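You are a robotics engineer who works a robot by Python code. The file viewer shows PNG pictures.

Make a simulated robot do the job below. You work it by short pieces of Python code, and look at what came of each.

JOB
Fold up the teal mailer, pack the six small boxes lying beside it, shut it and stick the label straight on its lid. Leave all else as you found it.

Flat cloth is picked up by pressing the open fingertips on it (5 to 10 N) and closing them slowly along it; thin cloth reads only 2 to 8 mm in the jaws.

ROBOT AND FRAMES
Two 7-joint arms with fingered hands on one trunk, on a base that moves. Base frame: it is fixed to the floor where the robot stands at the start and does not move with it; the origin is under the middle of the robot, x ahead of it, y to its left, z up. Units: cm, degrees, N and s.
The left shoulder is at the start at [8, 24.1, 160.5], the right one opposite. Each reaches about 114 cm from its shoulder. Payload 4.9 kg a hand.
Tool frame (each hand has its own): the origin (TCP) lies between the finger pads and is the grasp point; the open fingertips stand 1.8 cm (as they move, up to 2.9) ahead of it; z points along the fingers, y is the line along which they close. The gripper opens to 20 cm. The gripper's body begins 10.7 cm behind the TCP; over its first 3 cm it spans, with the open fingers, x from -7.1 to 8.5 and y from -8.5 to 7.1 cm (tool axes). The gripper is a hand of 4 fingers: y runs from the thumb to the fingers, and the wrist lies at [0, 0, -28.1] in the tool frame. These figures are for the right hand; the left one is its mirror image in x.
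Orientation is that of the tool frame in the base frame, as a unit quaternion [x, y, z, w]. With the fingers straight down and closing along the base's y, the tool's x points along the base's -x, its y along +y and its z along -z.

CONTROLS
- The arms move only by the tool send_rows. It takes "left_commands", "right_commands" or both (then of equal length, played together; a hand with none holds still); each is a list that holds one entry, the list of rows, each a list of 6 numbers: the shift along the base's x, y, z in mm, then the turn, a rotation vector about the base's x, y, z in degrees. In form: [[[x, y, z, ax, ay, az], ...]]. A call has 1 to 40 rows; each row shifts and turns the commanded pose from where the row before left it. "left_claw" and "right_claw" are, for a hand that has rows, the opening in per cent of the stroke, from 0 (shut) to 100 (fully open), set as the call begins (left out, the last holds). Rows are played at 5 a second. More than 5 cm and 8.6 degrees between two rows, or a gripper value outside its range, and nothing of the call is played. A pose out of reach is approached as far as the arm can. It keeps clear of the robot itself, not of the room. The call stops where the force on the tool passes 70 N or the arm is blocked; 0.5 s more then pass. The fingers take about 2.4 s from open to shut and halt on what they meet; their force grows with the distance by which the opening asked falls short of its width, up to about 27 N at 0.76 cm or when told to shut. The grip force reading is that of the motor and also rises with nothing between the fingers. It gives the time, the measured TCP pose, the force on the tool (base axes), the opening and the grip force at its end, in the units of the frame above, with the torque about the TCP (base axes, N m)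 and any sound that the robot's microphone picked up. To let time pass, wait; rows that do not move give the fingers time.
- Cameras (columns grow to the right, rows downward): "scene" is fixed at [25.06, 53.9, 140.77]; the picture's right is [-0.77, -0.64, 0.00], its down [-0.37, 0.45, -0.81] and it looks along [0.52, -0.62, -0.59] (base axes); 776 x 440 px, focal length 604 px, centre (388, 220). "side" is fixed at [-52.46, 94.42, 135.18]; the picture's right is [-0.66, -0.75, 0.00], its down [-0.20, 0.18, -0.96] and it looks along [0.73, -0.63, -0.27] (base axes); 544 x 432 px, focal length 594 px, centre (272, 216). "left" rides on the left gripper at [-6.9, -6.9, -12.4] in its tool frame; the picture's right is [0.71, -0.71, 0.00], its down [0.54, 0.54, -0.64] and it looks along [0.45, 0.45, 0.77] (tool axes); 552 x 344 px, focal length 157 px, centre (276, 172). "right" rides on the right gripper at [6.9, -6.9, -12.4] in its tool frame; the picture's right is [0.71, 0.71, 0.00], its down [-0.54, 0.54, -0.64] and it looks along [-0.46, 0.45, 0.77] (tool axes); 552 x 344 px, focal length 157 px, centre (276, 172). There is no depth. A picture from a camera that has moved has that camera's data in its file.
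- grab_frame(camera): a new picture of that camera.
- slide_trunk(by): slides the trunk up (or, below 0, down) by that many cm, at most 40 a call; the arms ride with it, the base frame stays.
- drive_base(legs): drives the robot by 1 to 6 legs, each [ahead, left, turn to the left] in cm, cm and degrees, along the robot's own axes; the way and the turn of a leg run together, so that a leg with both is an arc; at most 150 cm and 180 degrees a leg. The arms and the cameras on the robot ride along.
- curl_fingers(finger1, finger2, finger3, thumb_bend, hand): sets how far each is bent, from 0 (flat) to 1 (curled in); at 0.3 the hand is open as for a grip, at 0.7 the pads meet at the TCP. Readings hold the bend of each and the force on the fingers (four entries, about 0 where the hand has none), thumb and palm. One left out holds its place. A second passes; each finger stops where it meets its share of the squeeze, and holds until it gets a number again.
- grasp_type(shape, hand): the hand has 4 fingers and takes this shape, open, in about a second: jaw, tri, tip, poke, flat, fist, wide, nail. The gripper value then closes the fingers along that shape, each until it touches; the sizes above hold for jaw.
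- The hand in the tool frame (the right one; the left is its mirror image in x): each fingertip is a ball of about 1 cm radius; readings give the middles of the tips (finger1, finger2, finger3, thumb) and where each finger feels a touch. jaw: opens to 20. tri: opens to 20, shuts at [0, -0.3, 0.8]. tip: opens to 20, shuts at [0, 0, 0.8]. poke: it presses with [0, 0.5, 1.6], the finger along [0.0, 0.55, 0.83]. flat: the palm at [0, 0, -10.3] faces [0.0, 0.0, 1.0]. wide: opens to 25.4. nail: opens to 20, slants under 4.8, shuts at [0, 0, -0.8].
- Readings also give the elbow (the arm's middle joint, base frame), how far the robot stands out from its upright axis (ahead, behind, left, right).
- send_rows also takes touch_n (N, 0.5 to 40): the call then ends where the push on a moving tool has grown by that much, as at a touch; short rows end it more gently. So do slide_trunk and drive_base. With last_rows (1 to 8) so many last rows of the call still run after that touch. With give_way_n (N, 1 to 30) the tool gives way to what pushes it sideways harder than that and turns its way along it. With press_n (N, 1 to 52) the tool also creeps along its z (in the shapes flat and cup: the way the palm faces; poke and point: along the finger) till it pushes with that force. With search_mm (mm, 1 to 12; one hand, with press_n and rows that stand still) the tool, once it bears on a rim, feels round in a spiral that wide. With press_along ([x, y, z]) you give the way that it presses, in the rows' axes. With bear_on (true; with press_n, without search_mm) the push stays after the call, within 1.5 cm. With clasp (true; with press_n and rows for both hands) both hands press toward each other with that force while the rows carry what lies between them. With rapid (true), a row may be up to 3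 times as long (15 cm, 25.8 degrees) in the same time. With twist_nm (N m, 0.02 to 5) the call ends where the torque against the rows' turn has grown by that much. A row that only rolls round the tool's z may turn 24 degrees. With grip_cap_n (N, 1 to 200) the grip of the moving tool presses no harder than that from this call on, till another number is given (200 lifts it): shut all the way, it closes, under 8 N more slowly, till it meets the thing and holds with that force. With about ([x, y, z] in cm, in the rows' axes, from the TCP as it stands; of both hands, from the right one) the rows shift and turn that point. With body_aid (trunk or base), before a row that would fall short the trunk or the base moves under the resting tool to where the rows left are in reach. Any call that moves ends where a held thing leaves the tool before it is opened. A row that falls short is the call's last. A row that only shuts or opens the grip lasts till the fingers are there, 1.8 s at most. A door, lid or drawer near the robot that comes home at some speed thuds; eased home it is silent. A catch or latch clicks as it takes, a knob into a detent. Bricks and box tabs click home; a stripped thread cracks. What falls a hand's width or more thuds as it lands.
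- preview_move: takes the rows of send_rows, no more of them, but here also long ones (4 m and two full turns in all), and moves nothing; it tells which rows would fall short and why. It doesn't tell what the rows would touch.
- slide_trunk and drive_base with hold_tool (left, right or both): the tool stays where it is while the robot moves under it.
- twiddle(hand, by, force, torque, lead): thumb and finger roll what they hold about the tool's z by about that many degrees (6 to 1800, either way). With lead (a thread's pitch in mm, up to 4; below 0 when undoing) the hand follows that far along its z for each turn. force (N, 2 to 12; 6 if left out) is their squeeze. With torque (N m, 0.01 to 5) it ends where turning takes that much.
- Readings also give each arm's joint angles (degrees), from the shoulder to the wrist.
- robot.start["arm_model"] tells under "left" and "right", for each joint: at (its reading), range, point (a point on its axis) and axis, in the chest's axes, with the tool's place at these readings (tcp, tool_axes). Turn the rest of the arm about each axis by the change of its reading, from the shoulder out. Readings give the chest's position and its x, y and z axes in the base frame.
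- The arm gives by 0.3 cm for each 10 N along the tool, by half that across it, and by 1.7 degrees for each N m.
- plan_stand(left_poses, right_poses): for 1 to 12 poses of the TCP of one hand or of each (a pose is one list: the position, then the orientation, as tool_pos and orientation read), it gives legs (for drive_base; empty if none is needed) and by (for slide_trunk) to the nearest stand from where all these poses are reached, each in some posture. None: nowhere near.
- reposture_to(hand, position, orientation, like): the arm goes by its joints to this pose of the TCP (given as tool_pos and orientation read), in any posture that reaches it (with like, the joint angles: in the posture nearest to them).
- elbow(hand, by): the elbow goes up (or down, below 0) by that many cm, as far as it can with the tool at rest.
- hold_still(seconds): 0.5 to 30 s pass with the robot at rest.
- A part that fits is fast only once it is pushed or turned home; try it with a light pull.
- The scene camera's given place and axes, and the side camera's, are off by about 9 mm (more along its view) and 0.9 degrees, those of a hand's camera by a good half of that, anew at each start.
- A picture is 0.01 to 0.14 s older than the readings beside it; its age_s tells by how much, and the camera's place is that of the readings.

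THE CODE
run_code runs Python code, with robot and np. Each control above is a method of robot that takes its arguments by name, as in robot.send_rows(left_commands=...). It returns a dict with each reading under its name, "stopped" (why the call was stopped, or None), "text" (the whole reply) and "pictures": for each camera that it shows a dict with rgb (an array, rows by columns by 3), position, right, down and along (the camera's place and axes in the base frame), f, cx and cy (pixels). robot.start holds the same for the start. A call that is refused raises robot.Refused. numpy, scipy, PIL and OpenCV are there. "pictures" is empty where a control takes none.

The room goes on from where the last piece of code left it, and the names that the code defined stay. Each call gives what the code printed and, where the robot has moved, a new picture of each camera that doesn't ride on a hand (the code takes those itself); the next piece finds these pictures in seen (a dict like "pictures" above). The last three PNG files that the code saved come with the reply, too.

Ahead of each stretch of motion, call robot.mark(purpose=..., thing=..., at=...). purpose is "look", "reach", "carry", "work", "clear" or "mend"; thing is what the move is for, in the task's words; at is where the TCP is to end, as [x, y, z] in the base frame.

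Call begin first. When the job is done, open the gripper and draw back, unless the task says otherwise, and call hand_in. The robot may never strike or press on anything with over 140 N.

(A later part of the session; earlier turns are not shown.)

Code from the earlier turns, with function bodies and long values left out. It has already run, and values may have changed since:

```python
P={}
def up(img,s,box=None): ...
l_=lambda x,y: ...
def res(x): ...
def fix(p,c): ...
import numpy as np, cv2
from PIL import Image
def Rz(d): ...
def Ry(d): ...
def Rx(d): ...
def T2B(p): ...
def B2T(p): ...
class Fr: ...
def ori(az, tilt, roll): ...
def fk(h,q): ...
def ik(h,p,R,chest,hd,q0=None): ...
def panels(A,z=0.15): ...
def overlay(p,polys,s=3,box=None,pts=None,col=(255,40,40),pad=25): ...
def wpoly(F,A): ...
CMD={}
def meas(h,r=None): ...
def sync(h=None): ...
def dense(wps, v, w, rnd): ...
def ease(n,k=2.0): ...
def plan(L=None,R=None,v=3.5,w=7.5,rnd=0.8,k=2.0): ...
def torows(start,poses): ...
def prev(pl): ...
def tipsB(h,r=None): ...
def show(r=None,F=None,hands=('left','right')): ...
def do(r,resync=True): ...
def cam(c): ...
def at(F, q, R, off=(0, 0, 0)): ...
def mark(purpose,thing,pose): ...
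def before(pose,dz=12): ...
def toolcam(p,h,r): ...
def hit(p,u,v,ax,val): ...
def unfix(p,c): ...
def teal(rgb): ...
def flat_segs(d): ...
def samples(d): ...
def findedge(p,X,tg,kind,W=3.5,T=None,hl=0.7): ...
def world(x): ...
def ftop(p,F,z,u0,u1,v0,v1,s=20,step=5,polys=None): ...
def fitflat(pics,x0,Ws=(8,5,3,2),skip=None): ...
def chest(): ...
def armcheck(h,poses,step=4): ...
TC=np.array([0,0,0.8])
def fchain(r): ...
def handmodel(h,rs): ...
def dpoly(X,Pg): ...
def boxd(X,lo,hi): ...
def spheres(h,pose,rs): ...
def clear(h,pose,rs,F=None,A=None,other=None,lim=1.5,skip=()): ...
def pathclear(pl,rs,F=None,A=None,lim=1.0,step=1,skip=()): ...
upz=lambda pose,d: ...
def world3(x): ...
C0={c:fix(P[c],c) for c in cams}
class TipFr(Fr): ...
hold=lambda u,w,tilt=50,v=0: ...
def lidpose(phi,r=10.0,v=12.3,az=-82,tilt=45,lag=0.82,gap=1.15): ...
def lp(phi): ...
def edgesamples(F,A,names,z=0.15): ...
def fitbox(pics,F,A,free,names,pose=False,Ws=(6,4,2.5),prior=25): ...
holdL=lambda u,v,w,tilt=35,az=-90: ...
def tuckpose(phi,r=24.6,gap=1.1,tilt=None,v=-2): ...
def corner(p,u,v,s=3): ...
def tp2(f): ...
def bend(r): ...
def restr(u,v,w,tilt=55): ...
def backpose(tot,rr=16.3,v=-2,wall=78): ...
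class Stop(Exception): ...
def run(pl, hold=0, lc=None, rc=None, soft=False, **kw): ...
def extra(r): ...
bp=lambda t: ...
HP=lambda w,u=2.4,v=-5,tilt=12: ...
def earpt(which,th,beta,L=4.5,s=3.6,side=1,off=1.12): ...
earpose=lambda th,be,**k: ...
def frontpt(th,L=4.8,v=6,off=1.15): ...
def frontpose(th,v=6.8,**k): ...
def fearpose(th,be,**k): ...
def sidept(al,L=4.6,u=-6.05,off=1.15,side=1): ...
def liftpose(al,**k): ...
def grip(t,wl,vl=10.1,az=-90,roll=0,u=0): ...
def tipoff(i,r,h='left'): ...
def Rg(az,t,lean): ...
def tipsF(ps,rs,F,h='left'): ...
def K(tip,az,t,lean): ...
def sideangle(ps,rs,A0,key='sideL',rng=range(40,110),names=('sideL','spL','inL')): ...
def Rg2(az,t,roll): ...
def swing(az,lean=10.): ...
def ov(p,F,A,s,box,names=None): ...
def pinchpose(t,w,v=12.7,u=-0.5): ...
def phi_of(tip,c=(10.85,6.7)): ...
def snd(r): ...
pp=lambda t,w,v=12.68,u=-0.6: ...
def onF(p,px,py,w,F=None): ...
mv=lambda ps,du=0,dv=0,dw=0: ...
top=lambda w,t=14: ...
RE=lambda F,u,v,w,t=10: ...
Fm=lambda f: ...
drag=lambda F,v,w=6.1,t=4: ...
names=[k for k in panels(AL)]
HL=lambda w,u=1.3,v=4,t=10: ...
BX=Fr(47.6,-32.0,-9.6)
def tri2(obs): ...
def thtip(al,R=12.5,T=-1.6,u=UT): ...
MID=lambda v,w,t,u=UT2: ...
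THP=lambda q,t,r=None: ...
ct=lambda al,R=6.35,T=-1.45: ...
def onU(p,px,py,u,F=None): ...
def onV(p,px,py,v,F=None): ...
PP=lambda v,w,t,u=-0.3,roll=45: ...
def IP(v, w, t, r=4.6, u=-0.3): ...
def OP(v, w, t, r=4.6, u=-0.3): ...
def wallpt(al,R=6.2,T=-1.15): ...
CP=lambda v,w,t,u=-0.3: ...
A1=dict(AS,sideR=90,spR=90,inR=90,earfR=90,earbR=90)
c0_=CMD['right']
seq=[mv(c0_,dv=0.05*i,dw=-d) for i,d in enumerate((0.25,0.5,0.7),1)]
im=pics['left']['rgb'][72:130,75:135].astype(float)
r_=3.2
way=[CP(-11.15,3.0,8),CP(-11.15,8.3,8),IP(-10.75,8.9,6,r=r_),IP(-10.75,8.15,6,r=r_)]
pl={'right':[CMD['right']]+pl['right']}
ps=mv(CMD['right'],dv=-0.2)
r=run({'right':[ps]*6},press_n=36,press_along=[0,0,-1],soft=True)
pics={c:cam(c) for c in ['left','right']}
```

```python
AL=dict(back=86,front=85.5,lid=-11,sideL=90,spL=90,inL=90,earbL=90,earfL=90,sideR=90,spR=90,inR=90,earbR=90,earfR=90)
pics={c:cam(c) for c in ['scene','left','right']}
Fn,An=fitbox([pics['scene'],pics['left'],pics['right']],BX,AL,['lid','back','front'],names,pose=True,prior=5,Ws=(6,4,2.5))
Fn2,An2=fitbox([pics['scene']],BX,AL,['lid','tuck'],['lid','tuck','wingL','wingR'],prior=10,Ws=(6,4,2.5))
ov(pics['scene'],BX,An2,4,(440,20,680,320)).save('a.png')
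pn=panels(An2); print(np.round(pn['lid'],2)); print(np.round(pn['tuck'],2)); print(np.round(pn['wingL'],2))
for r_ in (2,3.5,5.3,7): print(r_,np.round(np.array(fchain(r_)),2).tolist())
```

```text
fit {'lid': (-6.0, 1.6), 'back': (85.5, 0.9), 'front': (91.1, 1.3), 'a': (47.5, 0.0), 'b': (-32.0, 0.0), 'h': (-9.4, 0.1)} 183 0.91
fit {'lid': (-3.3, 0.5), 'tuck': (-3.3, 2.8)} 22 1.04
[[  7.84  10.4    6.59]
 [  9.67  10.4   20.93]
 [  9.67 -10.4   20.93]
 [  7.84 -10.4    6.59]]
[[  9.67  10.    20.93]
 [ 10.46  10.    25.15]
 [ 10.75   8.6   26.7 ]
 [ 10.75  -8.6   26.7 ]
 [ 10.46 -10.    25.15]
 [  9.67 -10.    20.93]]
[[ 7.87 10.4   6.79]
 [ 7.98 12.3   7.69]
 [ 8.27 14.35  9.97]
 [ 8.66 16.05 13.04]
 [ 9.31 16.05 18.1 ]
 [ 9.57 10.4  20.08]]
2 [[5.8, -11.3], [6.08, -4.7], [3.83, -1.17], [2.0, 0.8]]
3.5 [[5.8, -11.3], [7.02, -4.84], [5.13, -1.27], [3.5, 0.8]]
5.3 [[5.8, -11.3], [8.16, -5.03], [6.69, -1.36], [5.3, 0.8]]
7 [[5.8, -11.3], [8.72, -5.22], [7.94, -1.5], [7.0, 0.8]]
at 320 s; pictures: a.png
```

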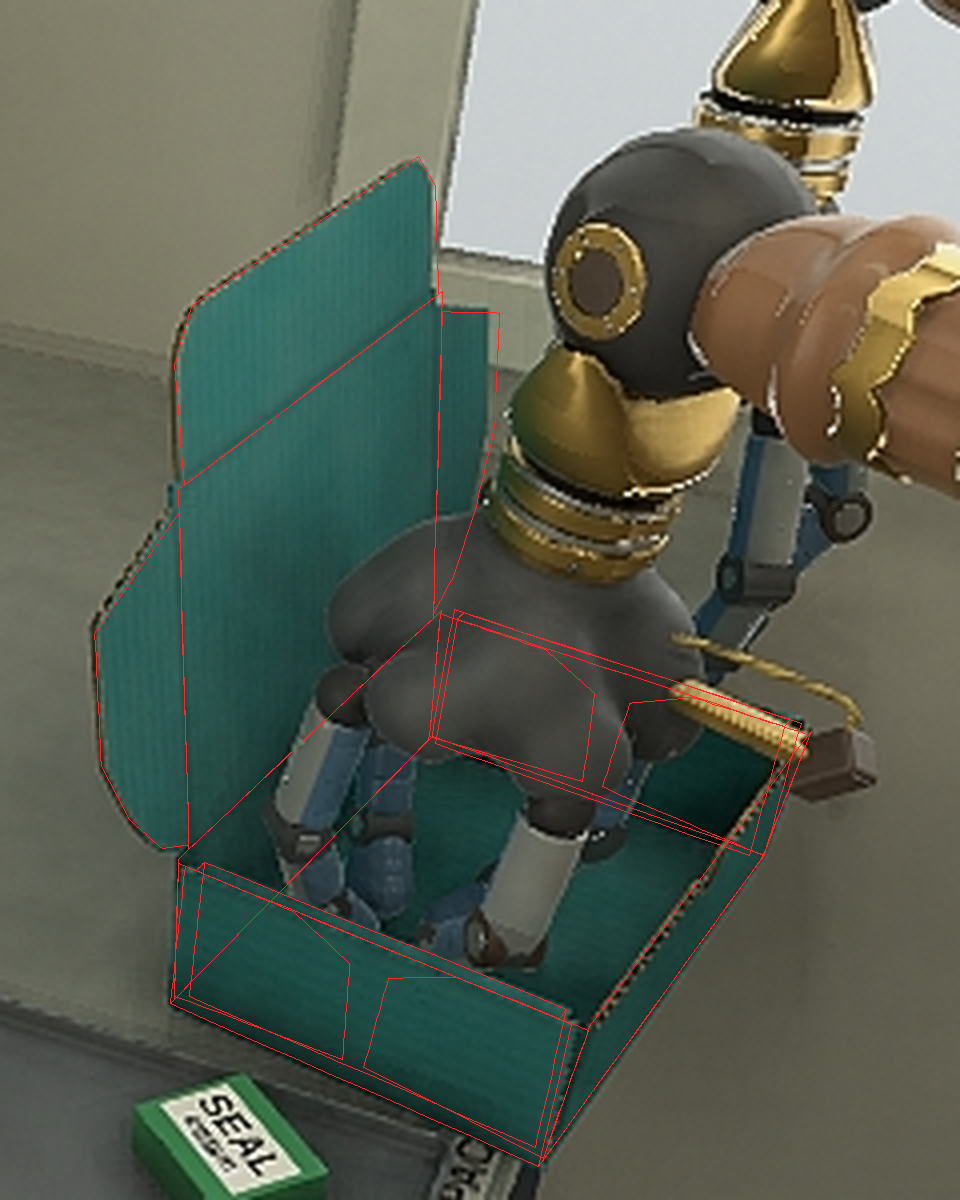

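```python
from PIL import ImageDraw
HU,HWW=7.84,6.6
def lidax(al):
    a=np.radians(al); return np.array([-np.cos(a),np.sin(a)]),np.array([-np.sin(a),-np.cos(a)])  # along s, inner normal d in (u,w)
def lpt(al,s,d):
    es,ed=lidax(al); return np.array([HU,HWW])+s*es+d*ed
def chain2(r,sgn):  # projected pair chain (offset, z, radius)
    c=np.array(fchain(r)); pts=[]
    for (a,b),rad in zip(zip(c[:-1],c[1:]),(1.25,1.15,1.05)):
        for f in np.linspace(0,1,12): q=a+(b-a)*f; pts.append([sgn*q[0]*.7071,q[1]-0.8,rad])
    return np.array(pts)
def hand2(S,rho,r):  # in flap frame (d, s): S tip, relative pitch rho
    a=np.radians(rho); back=np.array([np.cos(a),np.sin(a)]); upv=np.array([-np.sin(a),np.cos(a)])
    C=np.array(S)+upv*r*.7071
    f=lambda ch:np.c_[C+ch[:,:1]*upv-ch[:,1:2]*back,ch[:,2]]
    return f(chain2(r,-1)),f(chain2(r,1)),C
def flapangle(Wc,s0,Lf):
    for g in np.arange(0,140,1.):
        e=np.array([np.sin(np.radians(g)),np.cos(np.radians(g))]); n=np.array([-e[1],e[0]])
        rel=Wc[:,:2]-[0,s0]; t=np.clip(rel@e,0,Lf); dv=rel-t[:,None]*e; dist=np.linalg.norm(dv,axis=1)-Wc[:,2]-0.12
        inside=((rel@n<0)&(rel@e>0)&(rel@e<Lf)).any()
        if dist.min()>=0 and not inside:
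            k=dist.argmin(); nn=dv[k]/np.linalg.norm(dv[k]); return g,round(t[k],1),round(float(np.degrees(np.arccos(np.clip(nn@n,-1,1))))),round(dist.min(),1)
    return None
steps=[(99,13.1,35),(101,13.0,26),(103,12.6,19),(105,12.0,12),(107,11.3,6),(109,10.5,0),(111,9.7,-5),(113,9.0,-10),(115,8.3,-14),(116,7.9,-16),(117,7.5,-17)]
im=Image.new('RGB',(1100,900),'white'); dr=ImageDraw.Draw(im); K=26; X=lambda p:(500+p[0]*K,880-p[1]*K)
for i,(al,s,rho) in enumerate(steps):
    Sc,Wc,C=hand2((1.25,s),rho,5.3); fa=flapangle(Wc,14.45,5.87); print(al,s,rho,'tilt',180-rho-al,'W',Wc[-1,:2].round(1),'gamma,L,normal off,gap',fa)
    if i in (0,5,10):
        col=['red','green','blue'][i//5]; g=np.radians(fa[0])
        dr.line([X(lpt(al,0,0)),X(lpt(al,14.45,0)),X(lpt(al,14.45+5.87*np.cos(g),5.87*np.sin(g)))],fill=col,width=3)
        for ch in (Sc,Wc):
            for d_,s_,rad in ch[::3].tolist()+[ch[-1].tolist()]:
                p=X(lpt(al,s_,d_)); dr.ellipse([p[0]-rad*K,p[1]-rad*K,p[0]+rad*K,p[1]+rad*K],outline=col)
dr.line([X((-7.6,6.5)),X((-7.4,0)),X((7.4,0)),X((HU,HWW))],fill='black',width=3); im.save('a.png')
```

```text
99 13.1 35 tilt 46 W [-3.  19.2] gamma,L,normal off,gap (np.float64(0.0), np.float64(5.9), 37, np.float64(0.8))
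101 13.0 26 tilt 53 W [-2.  19.7] gamma,L,normal off,gap (np.float64(0.0), np.float64(5.9), 39, np.float64(0.0))
103 12.6 19 tilt 58 W [-1.2 19.7] gamma,L,normal off,gap (np.float64(12.0), np.float64(5.9), 47, np.float64(0.1))
105 12.0 12 tilt 63 W [-0.3 19.3] gamma,L,normal off,gap (np.float64(25.0), np.float64(5.9), 38, np.float64(0.0))
107 11.3 6 tilt 67 W [ 0.5 18.8] gamma,L,normal off,gap (np.float64(39.0), np.float64(5.9), 27, np.float64(0.0))
109 10.5 0 tilt 71 W [ 1.3 18. ] gamma,L,normal off,gap (np.float64(53.0), np.float64(5.9), 25, np.float64(0.0))
111 9.7 -5 tilt 74 W [ 1.9 17.2] gamma,L,normal off,gap (np.float64(66.0), np.float64(5.9), 15, np.float64(0.1))
113 9.0 -10 tilt 77 W [ 2.6 16.4] gamma,L,normal off,gap (np.float64(77.0), np.float64(5.9), 5, np.float64(0.0))
115 8.3 -14 tilt 79 W [ 3.1 15.6] gamma,L,normal off,gap (np.float64(91.0), np.float64(3.0), 0, np.float64(0.0))
116 7.9 -16 tilt 80 W [ 3.3 15.1] gamma,L,normal off,gap (np.float64(100.0), np.float64(3.2), 0, np.float64(0.1))
117 7.5 -17 tilt 80 W [ 3.4 14.7] gamma,L,normal off,gap (np.float64(107.0), np.float64(3.2), 0, np.float64(0.0))
at 320 s; pictures: a.png
```

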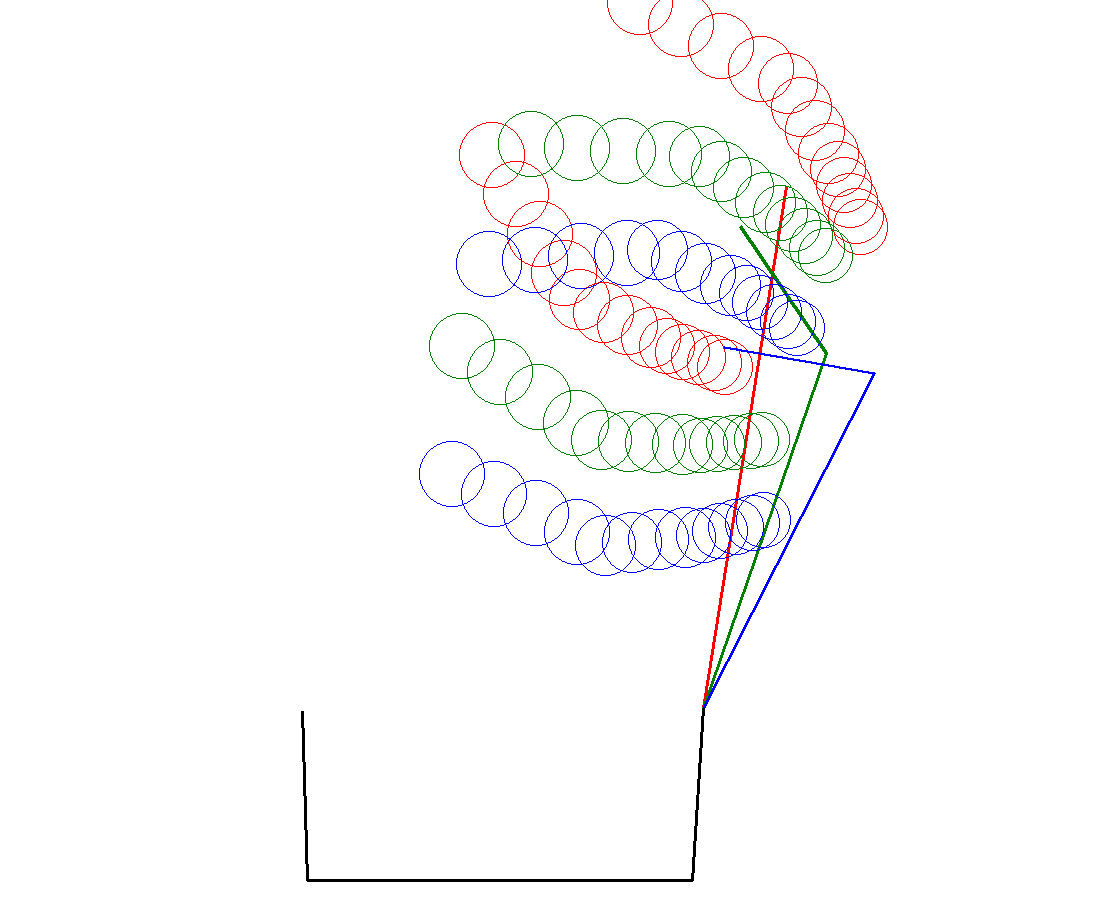

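```python
AL.update(lid=-4,front=88,back=86); BX=Fr(47.55,-32.0,-9.5); uB=BX.R[:,0]; vB=BX.R[:,1]
def HK(al,s,rho,r=5.3,v=2.5,d=1.25):
    _,_,C=hand2((d,s),rho,r); c=lpt(al,C[1],C[0]); return at(BX,[c[0],v,c[1]],ori(0,180-rho-al,135),TC)
steps=[(100,13.1,28),(101,13.1,23),(102.5,13.0,18),(104,12.8,13),(105.5,12.3,8),(107,11.5,3),(109,10.6,-1),(111,9.7,-5.5),(113,9.0,-10),(115,8.3,-14),(116,7.85,-16),(116.5,7.55,-17)]
for al,s,rho in steps: print(al,s,rho,flapangle(hand2((1.25,s),rho,5.3)[1],14.45,5.87))
st_=HK(99,13.1,35)
way=[at(BX,[0.3,3.6,10],ori(0,14,135),TC),at(BX,[2.0,2.6,25.5],ori(0,36,135),TC),mv(st_,du=-1.0,dw=4.2),st_]
pl=plan(L=way,v=3.2,w=7.5,rnd=1.0)
print(len(pl['left']))
pathclear(pl,{'left':[5.3]*4,'right':[3.2]*4},BX,AL,lim=1.0)
hook=[HK(*q) for q in steps]
for ps,(al,s,rho) in list(zip(hook,steps))[::3]+[(hook[-1],steps[-1])]:
    print(tipsF(ps,[5.3]*4,BX)[:2].round(1).tolist(),clear('left',ps,[5.3]*4,BX,dict(AL,lid=94-al),other=(CMD['right'],[3.2]*4),lim=2.0,skip=('tuck',)))
armcheck('left',pl['left']+hook,4)
prev({'left':pl['left']+hook})
```

```text
100 13.1 28 (np.float64(0.0), np.float64(5.9), 57, np.float64(0.3))
101 13.1 23 (np.float64(2.0), np.float64(5.9), 41, np.float64(0.0))
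102.5 13.0 18 (np.float64(8.0), np.float64(5.9), 41, np.float64(0.0))
104 12.8 13 (np.float64(15.0), np.float64(5.9), 35, np.float64(0.0))
105.5 12.3 8 (np.float64(26.0), np.float64(5.9), 48, np.float64(0.1))
107 11.5 3 (np.float64(40.0), np.float64(5.9), 29, np.float64(0.1))
109 10.6 -1 (np.float64(53.0), np.float64(5.9), 17, np.float64(0.0))
111 9.7 -5.5 (np.float64(66.0), np.float64(5.9), 18, np.float64(0.0))
113 9.0 -10 (np.float64(77.0), np.float64(5.9), 5, np.float64(0.0))
115 8.3 -14 (np.float64(91.0), np.float64(3.0), 0, np.float64(0.0))
116 7.85 -16 (np.float64(100.0), np.float64(3.2), 0, np.float64(0.0))
116.5 7.55 -17 (np.float64(106.0), np.float64(3.2), 0, np.float64(0.0))
13
0 l {'back': (0.7, 'f2mid'), 'lid': (0.7, 'f2mid'), 'earfL': (0.8, 'thmid'), 'spL': (0.4, 'thmid'), 'inL': (0.4, 'thmid')}
9 l {'tuck': (0.9, 'f2tip')}
11 l {'lid': (0.4, 'f1tip'), 'tuck': (0.4, 'f1tip')}
12 l {'lid': (-0.1, 'f1tip'), 'tuck': (0.6, 'f1tip')}
[[8.9, -1.2, 19.7], [13.5, -1.2, 25.6]] {'lid': (0.1, 'f1tip'), 'otherhand': (3.5, 'f1mid')}
[[9.7, -1.2, 19.3], [13.1, -1.2, 26.0]] {'lid': (0.1, 'f1tip'), 'otherhand': (3.6, 'f1prox')}
[[10.1, -1.2, 17.0], [12.4, -1.2, 24.2]] {'lid': (0.1, 'f1tip'), 'otherhand': (3.0, 'body')}
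[[10.2, -1.2, 14.7], [11.6, -1.2, 22.0]] {'lid': (0.1, 'f1tip'), 'otherhand': (2.8, 'body')}
[[10.1, -1.2, 13.9], [11.3, -1.2, 21.3]] {'lid': (0.1, 'thtip'), 'otherhand': (3.1, 'body')}
l [ 49. -29.   4.] [-15.   6. -16.  85.  -2. -81. -22.] 0.0 elbow [ 9. -7. 35.] wrist [ 44. -28.  31.]
l [ 49. -29.  16.] [-16.   0. -16. 106.  -8. -87. -24.] 0.0 elbow [ 4. -6. 34.] wrist [ 39. -27.  42.]
l [ 52. -30.  26.] [-17.  -2. -17. 118. -16. -80. -23.] 0.0 elbow [ 2. -5. 34.] wrist [ 35. -27.  48.]
l [ 58. -31.  23.] [-17.   1. -17. 106. -18. -65. -20.] 0.0 elbow [ 4. -6. 34.] wrist [ 39. -28.  42.]
l [ 59. -31.  23.] [-17.  -6. -17. 104. -34. -42.  -9.] 0.0 elbow [-1. -4. 34.] wrist [ 34. -27.  36.]
l [ 58. -31.  20.] [-17.  -8. -17.  95. -64. -27.  21.] 0.0 elbow [-2. -4. 34.] wrist [ 32. -27.  27.]
l [ 58. -31.  18.] [-22.  -8. -14.  87. -92. -25.  49.] 0.0 elbow [-2. -4. 34.] wrist [ 30. -27.  22.]
l [ 58. -31.  18.] [-23.  -8. -13.  87. -92. -25.  49.] 0.0 elbow [-2. -3. 34.] wrist [ 30. -27.  22.]
preview 25 rows: every row is in reach
left fingertips at the last pose, as now bent (base frame): [[63.5, -19.7, 94.8], [63.9, -19.6, 97.5], [63.8, -16.9, 97.5], [63.4, -17.0, 94.8]]
at 320 s; pictures: scene, side
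```

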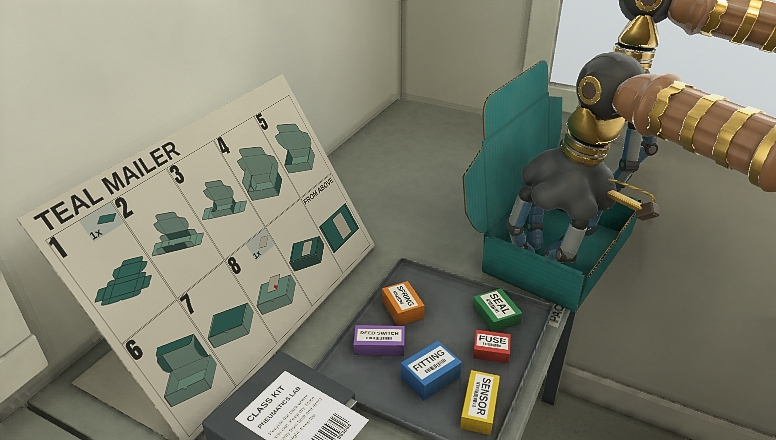

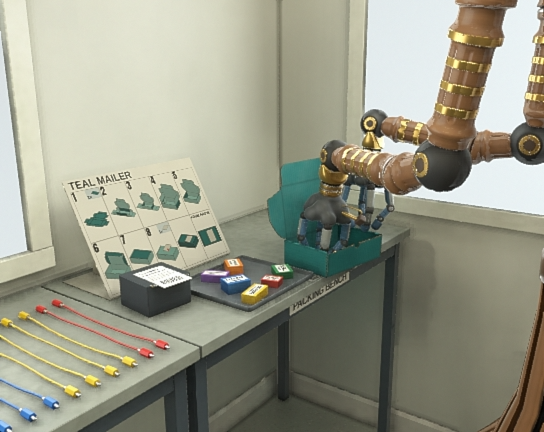

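```python
mark('work','teal mailer: hold it by the right wall',CMD['right'])
r=run({'right':[CMD['right']]*2},press_n=28,press_along=[0,0,-1],bear_on=True)
m=meas('left'); CMD['left']=(m[0]+np.array([0,0,-0.88]),CMD['left'][1])
way=[at(BX,[0.3,3.6,10],ori(0,14,135),TC),at(BX,[1.5,2.6,25.8],ori(0,36,135),TC),mv(st_,du=-1.3,dw=5.0),mv(st_,du=-0.4,dw=0.2)]
pl=plan(L=way,v=3.2,w=7.5,rnd=1.0)
mark('reach','teal mailer: tuck flap',way[-1])
r=run(pl,lc=43,hold=1,soft=True)
show(F=BX)
pics={c:cam(c) for c in ['scene','left','right']}
Fn,An=fitbox([pics['left']],BX,AL,['lid','tuck'],['lid','tuck','wingL','wingR'],prior=10,Ws=(6,4,2.5))
ov(pics['left'],BX,An,2.5,(0,0,552,344)).save('b.png')
ov(pics['right'],BX,An,2.5,(0,0,552,344)).save('c.png')
```

```text
>> ['left_mean force: [-0.11, 1.12, 29.9]', 'left_still pressing with: 30', 'left_touch: [[-1.82, -0.63, 1.92], -, -, [-0.64, -1.98, 1.93]]', 'right_mean force: [-2.87, 0.71, 31.53]', 'right_still pressing with: 28', 'right_touch: [[2.85, -0.63, 1.86], [-0.46, 2.98, 1.93], -, -]']
  >> ['right_still pressing with: 28', 'right_touch: [[2.86, -0.61, 1.9], [-0.39, 2.95, 1.9], -, -]']
t 325.1 stopped None | chest [-0.85, -28.48, 158.74] [('right_touch', [[2.86, -0.61, 1.9], [-0.39, 2.95, 1.9], None, None])]
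  left tcp [10.32  2.51 22.64] err [ 0.03  0.01 -0.55] 0.4 F [ 0.3 -0.6 -0.6] M [-0.01  0.03 -0.01] w 8.51 ff [0.1, 0.1, 0.0, 0.0, 0.0, 0.0]
     tips [[8.3, -1.3, 19.4], [13.5, -1.1, 24.8], [13.4, 6.1, 24.7], [8.2, 6.2, 19.4]] q [-16, -1, -17, 108, -19, -64, -20] elbowT [ 4. -6. 34.]
  right tcp [ -0.12 -12.93   8.56] err [ 0.16  0.34 -0.15] 1.1 F [-4.5  1.  28.4] M [ 0.57 -0.07  0.2 ] w 4.37 ff [11.4, 17.3, 0.0, 0.1, 0.0, 0.1]
     tips [[-2.4, -10.7, 8.0], [2.0, -10.7, 7.9], [2.2, -15.1, 7.5], [-2.4, -15.1, 7.5]] q [1, -3, -5, 102, 7, -97, -30] elbowT [  3. -51.  34.]
fit {'lid': (-0.4, 0.7), 'tuck': (-8.1, 2.1)} 18 0.38
at 325 s; pictures: scene, side, b.png, c.png
```

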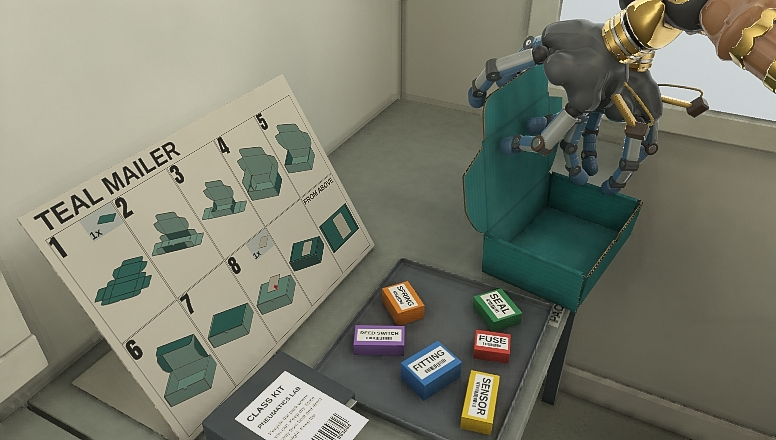

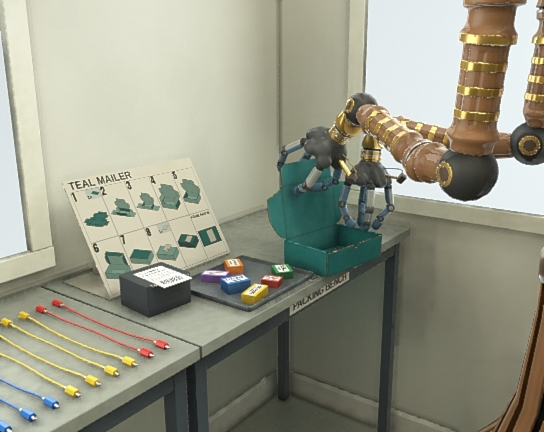

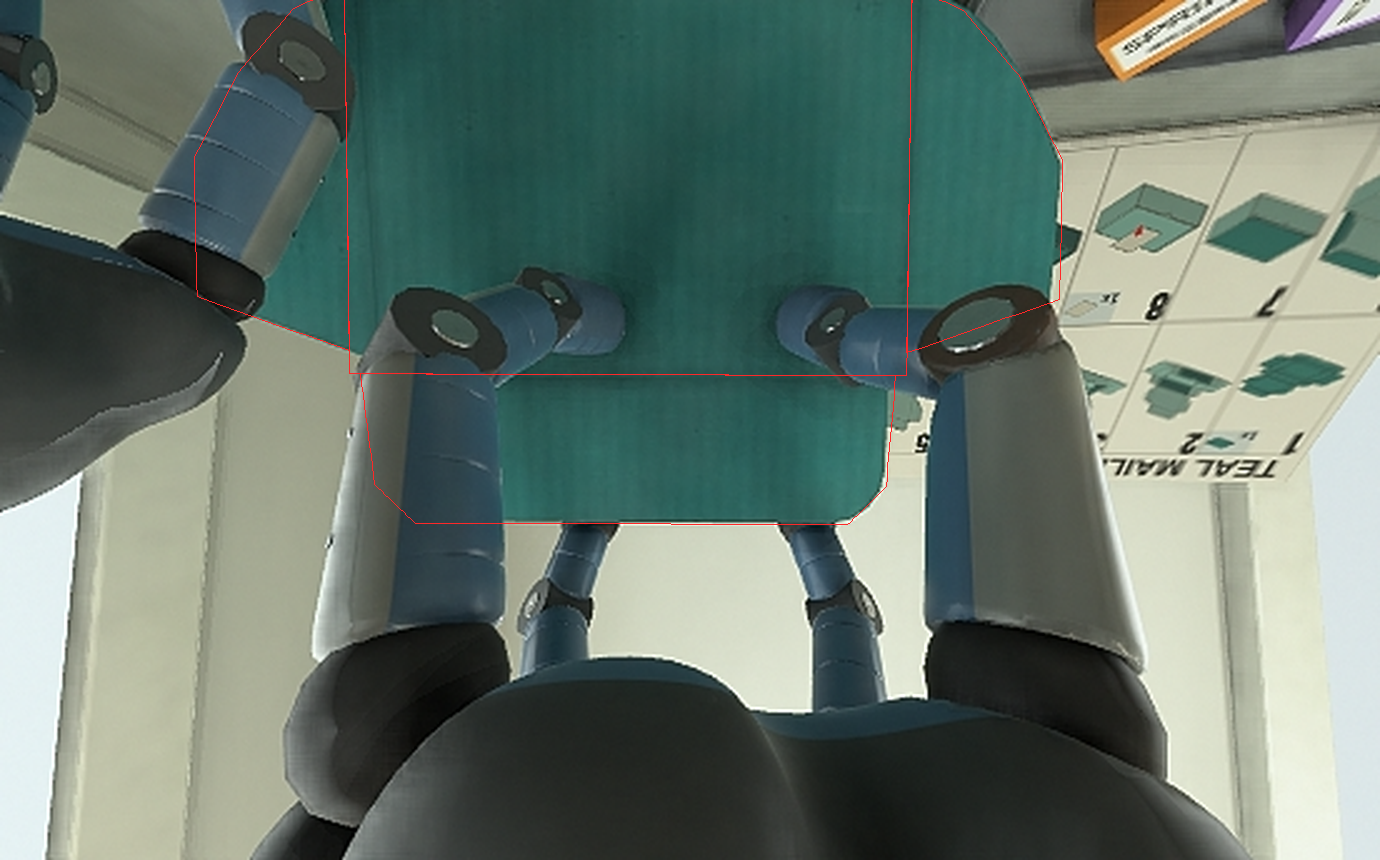

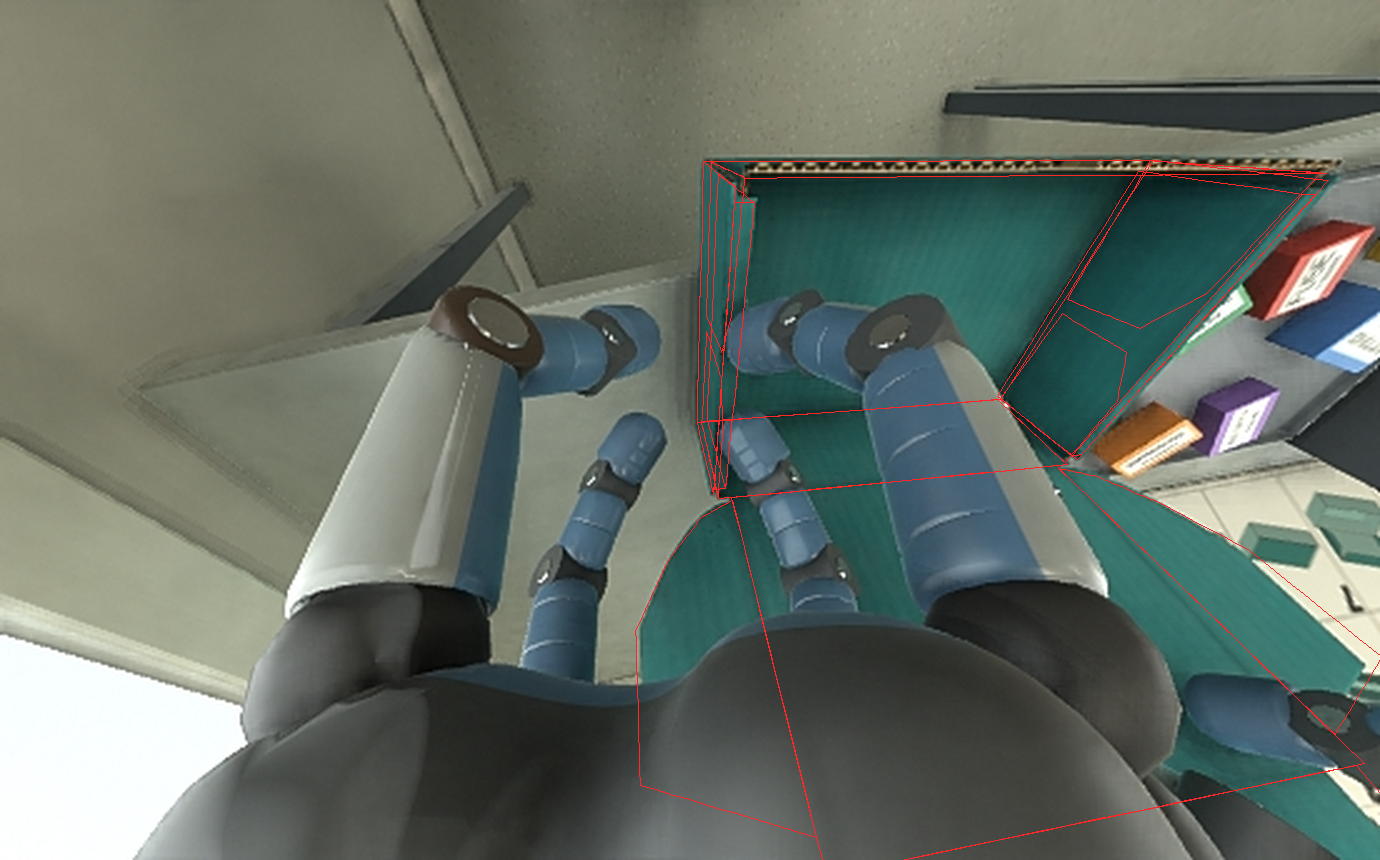

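```python
sync('left')
mark('work','teal mailer: crease the tuck flap',hook[-1])
r=run({'left':[HK(99.5,13.0,32)]+hook[:6]},soft=True)
show(F=BX)
pics={c:cam(c) for c in ['scene','left']}
up(pics['scene']['rgb'],3.5,(420,0,740,320)).save('a.png')
ov(pics['left'],BX,dict(AL,lid=-13,tuck=40),2.5,(0,0,552,344)).save('b.png')
```

```text
>> ['left_touch: [[-5.0, 0.67, 1.95], [-0.22, 6.2, -0.75], [6.25, -0.24, -0.81], [0.63, -5.52, 1.91]]', 'right_still pressing with: 28', 'right_touch: [[2.9, -0.49, 1.91], [-0.62, 3.02, 1.85], -, -]']
t 327.0 stopped None | chest [-0.96, -28.61, 158.87] [('left_touch', [[-5.0, 0.67, 1.95], [-0.22, 6.2, -0.75], [6.25, -0.24, -0.81], [0.63, -5.52, 1.91]]), ('right_touch', [[2.9, -0.49, 1.91], [-0.62, 3.02, 1.85], None, None])]
  left tcp [10.24  2.51 22.3 ] err [-0.3   0.01  0.54] 0.6 F [-1.   1.5 12.1] M [-0.11  0.24 -0.01] w 8.71 ff [3.2, 4.9, 3.8, 0.0, 1.8, 0.1]
     tips [[9.7, -1.1, 18.6], [12.4, -1.3, 25.9], [12.5, 6.2, 25.9], [9.6, 6.2, 18.6]] q [-15, -9, -18, 102, -46, -33, 2] elbowT [-2. -4. 34.]
  right tcp [ -0.16 -12.95   8.57] err [ 0.11  0.32 -0.14] 1.1 F [-4.5 -0.  28. ] M [ 0.51 -0.01  0.2 ] w 4.37 ff [12.5, 15.5, 0.0, 0.0, 0.0, 0.0]
     tips [[-2.4, -10.7, 8.0], [2.1, -10.6, 8.1], [2.1, -15.1, 7.5], [-2.4, -15.1, 7.5]] q [1, -3, -5, 102, 7, -97, -30] elbowT [  3. -52.  34.]
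at 327 s; pictures: scene, side, a.png, b.png
```

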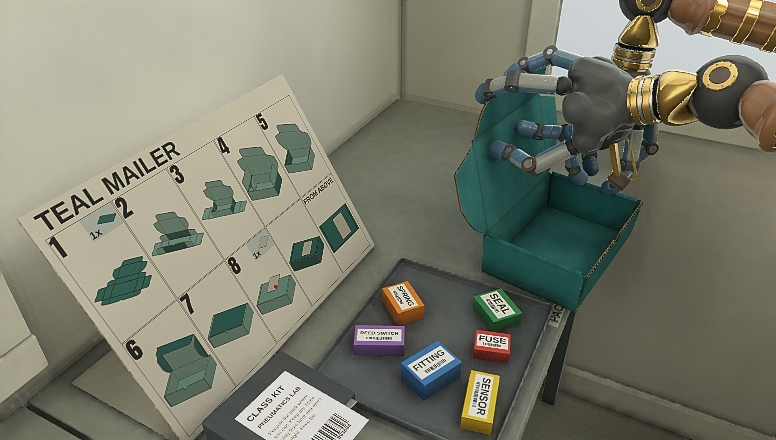

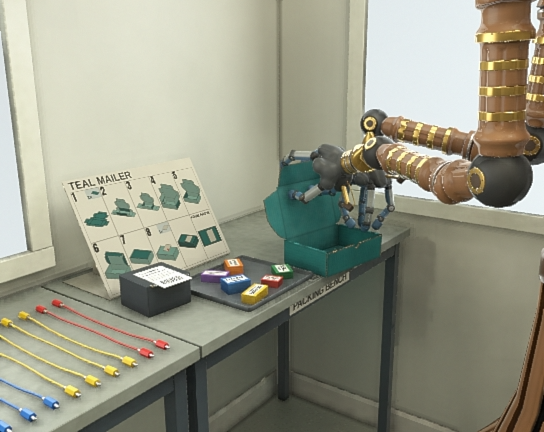

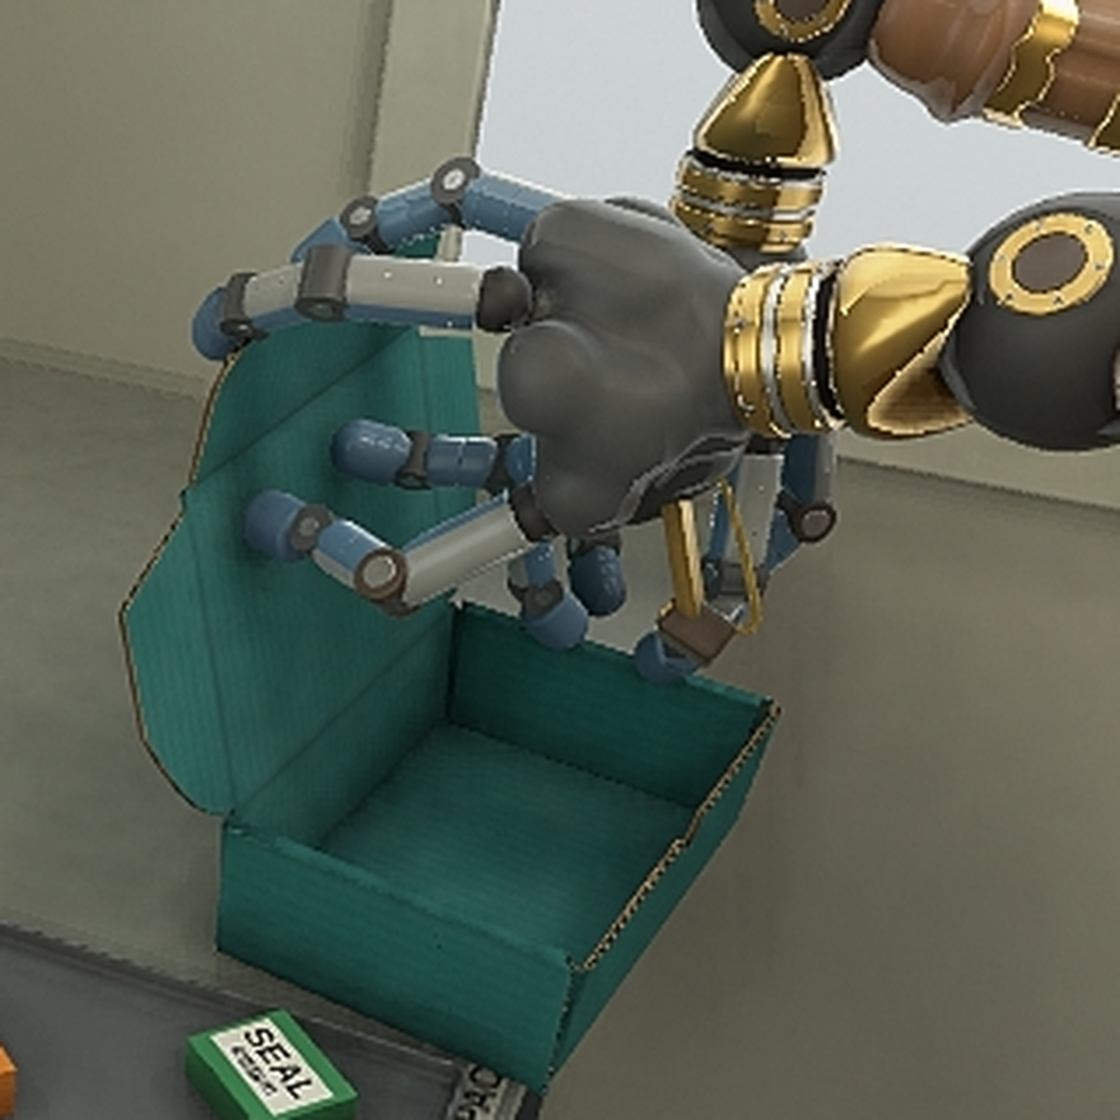

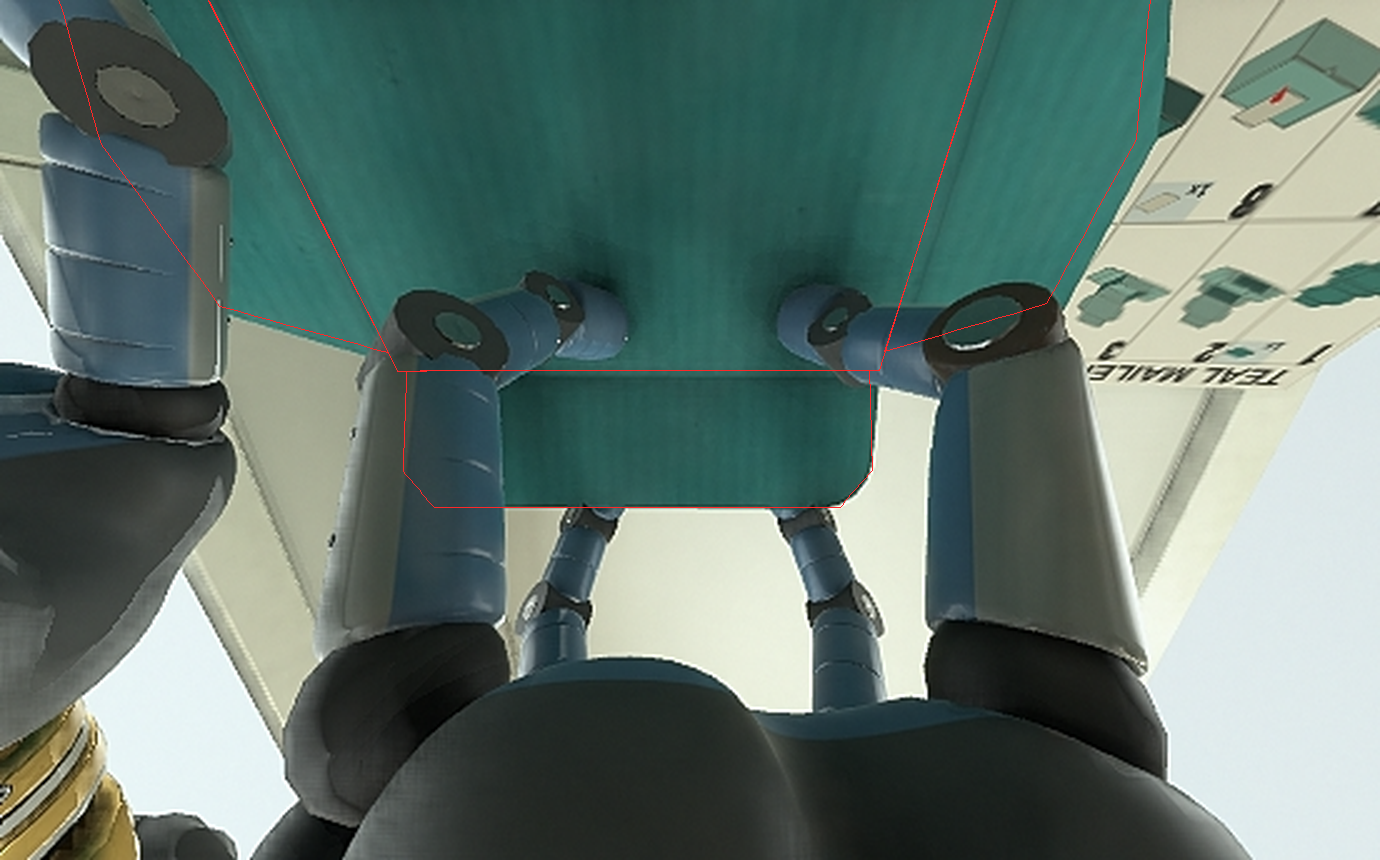

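```python
r=run({'left':hook[6:]},soft=True)
show(F=BX)
pics={c:cam(c) for c in ['scene','left']}
Fn,An=fitbox([pics['scene'],pics['left']],BX,dict(AL,lid=-22,tuck=98),['lid','tuck'],['lid','tuck','wingL','wingR'],prior=10,Ws=(8,5,2.5))
ov(pics['scene'],BX,An,3.5,(420,0,740,320)).save('a.png')
ov(pics['left'],BX,An,2.5,(0,0,552,344)).save('b.png')
```

```text
>> ['left_touch: [[-5.04, -0.66, 1.96], [-0.69, 6.8, -2.17], [6.83, -0.74, -2.26], [-0.56, -5.54, 1.88]]', 'right_still pressing with: 28', 'right_touch: [[2.96, -0.57, 1.91], [-0.6, 2.95, 1.93], -, -]', 'stopped in row 4 (left hand): the held thing left the tool; the commanded pose is now the measured one']
  >> ['left_touch: [[-5.01, -0.54, 1.89], [-0.55, 4.84, 0.61], [4.87, -0.48, 0.67], [-0.55, -5.43, 1.87]]', 'right_still pressing with: 28', 'right_touch: [[2.99, -0.51, 2.04], [-0.57, 3.04, 1.99], -, -]']
t 330.1 stopped None | chest [-1.07, -28.64, 158.76] [('left_touch', [[-5.01, -0.54, 1.89], [-0.55, 4.84, 0.61], [4.87, -0.48, 0.67], [-0.55, -5.43, 1.87]]), ('right_touch', [[2.99, -0.51, 2.04], [-0.57, 3.04, 1.99], None, None])]
  left tcp [ 9.98  2.46 17.89] err [ 0.06 -0.04  0.15] 0.5 F [-1.9 -1.4 12.8] M [-0.04  0.31  0.05] w 8.51 ff [3.5, 3.0, 2.8, 0.0, 5.8, 0.0]
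     tips [[10.1, -1.3, 14.3], [11.4, -1.3, 21.5], [11.6, 6.3, 21.6], [10.2, 6.1, 14.3]] q [-12, -9, -21, 89, -91, -24, 47] elbowT [-2. -5. 34.]
  right tcp [ -0.18 -13.     8.63] err [ 0.09  0.28 -0.08] 1.2 F [-2.1  1.1 28.9] M [0.59 0.04 0.19] w 4.31 ff [13.7, 15.0, 0.0, 0.0, 0.1, 0.0]
     tips [[-2.4, -10.7, 8.1], [2.1, -10.7, 8.0], [2.1, -15.1, 7.6], [-2.5, -15.1, 7.5]] q [1, -3, -5, 102, 7, -97, -30] elbowT [  3. -52.  34.]
fit {'lid': (-22.8, 0.3), 'tuck': (103.5, 0.8)} 39 0.38
at 331 s; pictures: scene, side, a.png, b.png
```

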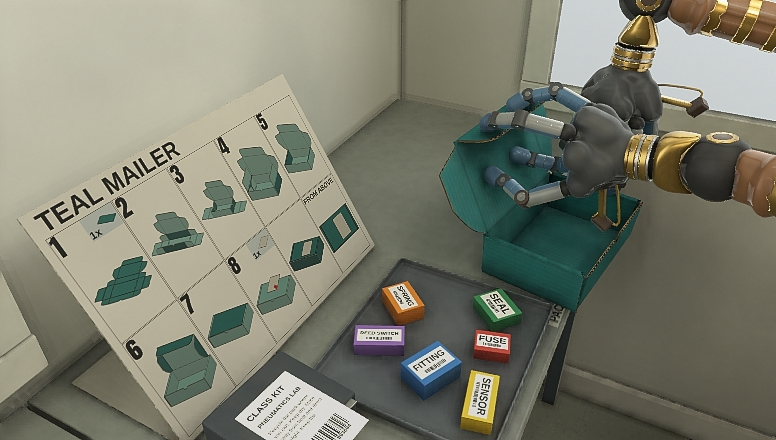

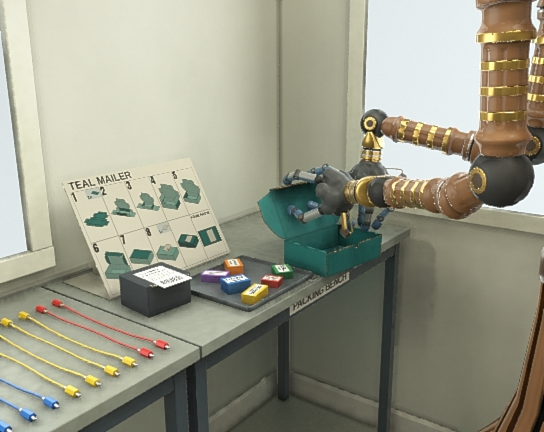

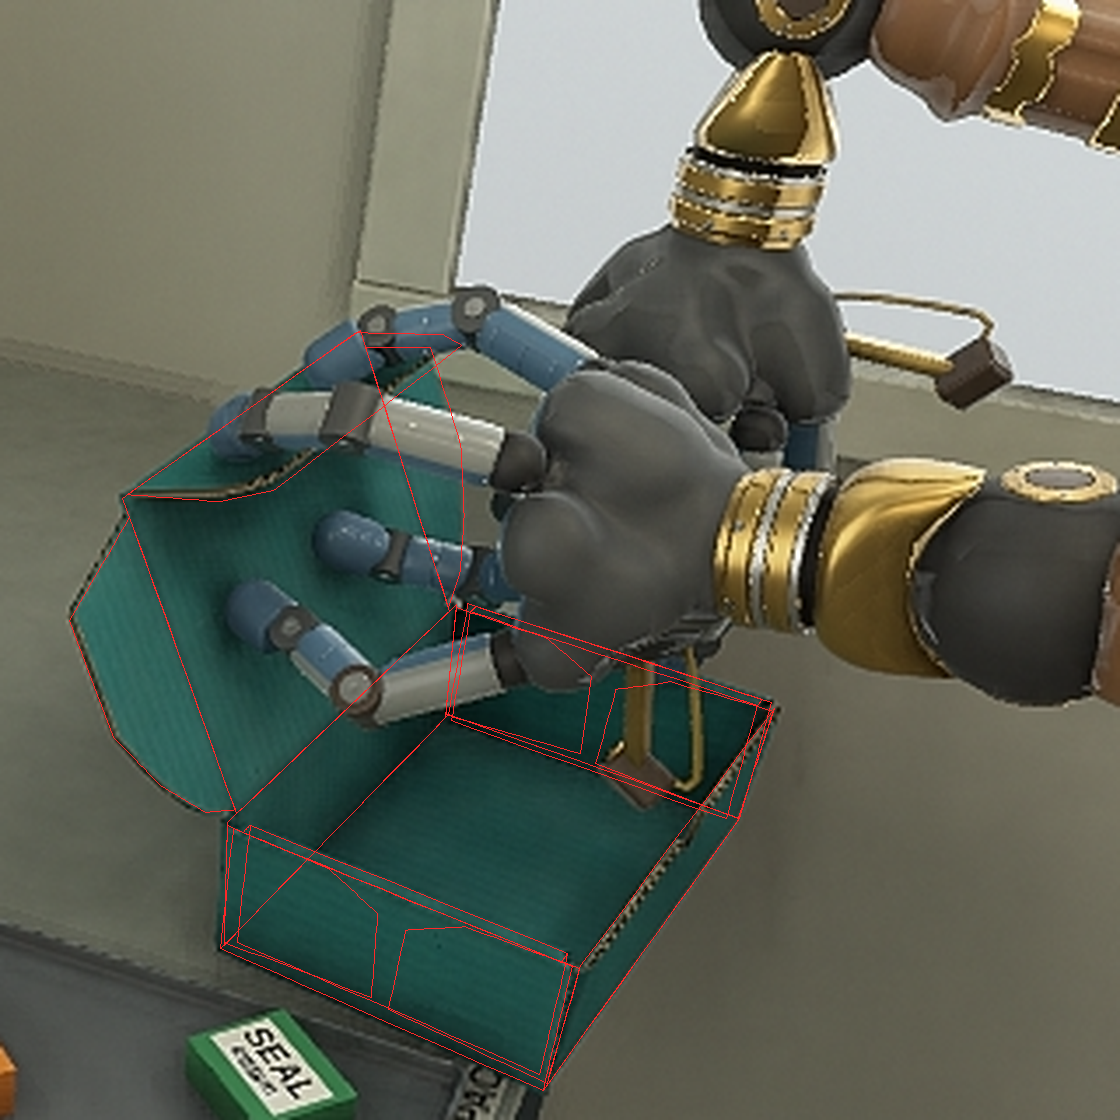

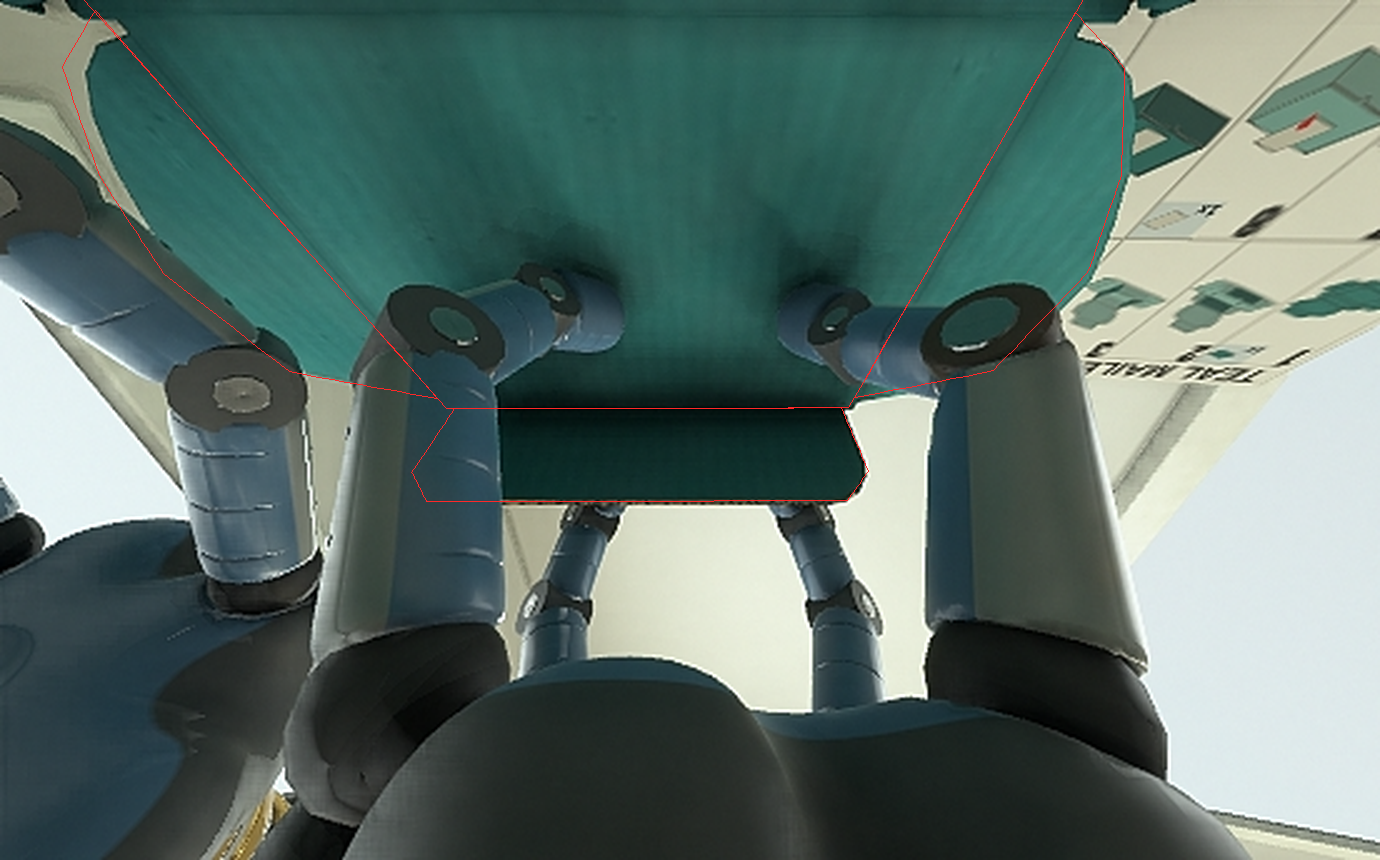

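```python
def avg(c,n=4):
    ps=[cam(c) for _ in range(n)]; p=dict(ps[0]); p['rgb']=np.mean([q['rgb'].astype(float) for q in ps],0); return p
SC=avg('scene'); SD=avg('side')
up(SC['rgb'],6,(340,270,540,440)).save('a.png')
up(SD['rgb'],10,(190,245,315,315)).save('b.png')
print({k:SC[k] for k in SC if k!='rgb'}); print(P.keys() if isinstance(P,dict) else type(P), type(C0))
```

```text
{'position': array([ 25.56061737,  53.91715615, 139.4567996 ]), 'right': array([-0.76978382, -0.63827145, -0.00651338]), 'down': array([-0.36275758,  0.44585238, -0.81830471]), 'along': array([ 0.52520454, -0.62755495, -0.57474775]), 'f': 604.4, 'cx': 388.0, 'cy': 220.0, 'age_s': 0.045}
dict_keys(['scene', 'side', 'left', 'right']) <class 'dict'>
at 331 s; pictures: a.png, b.png
```

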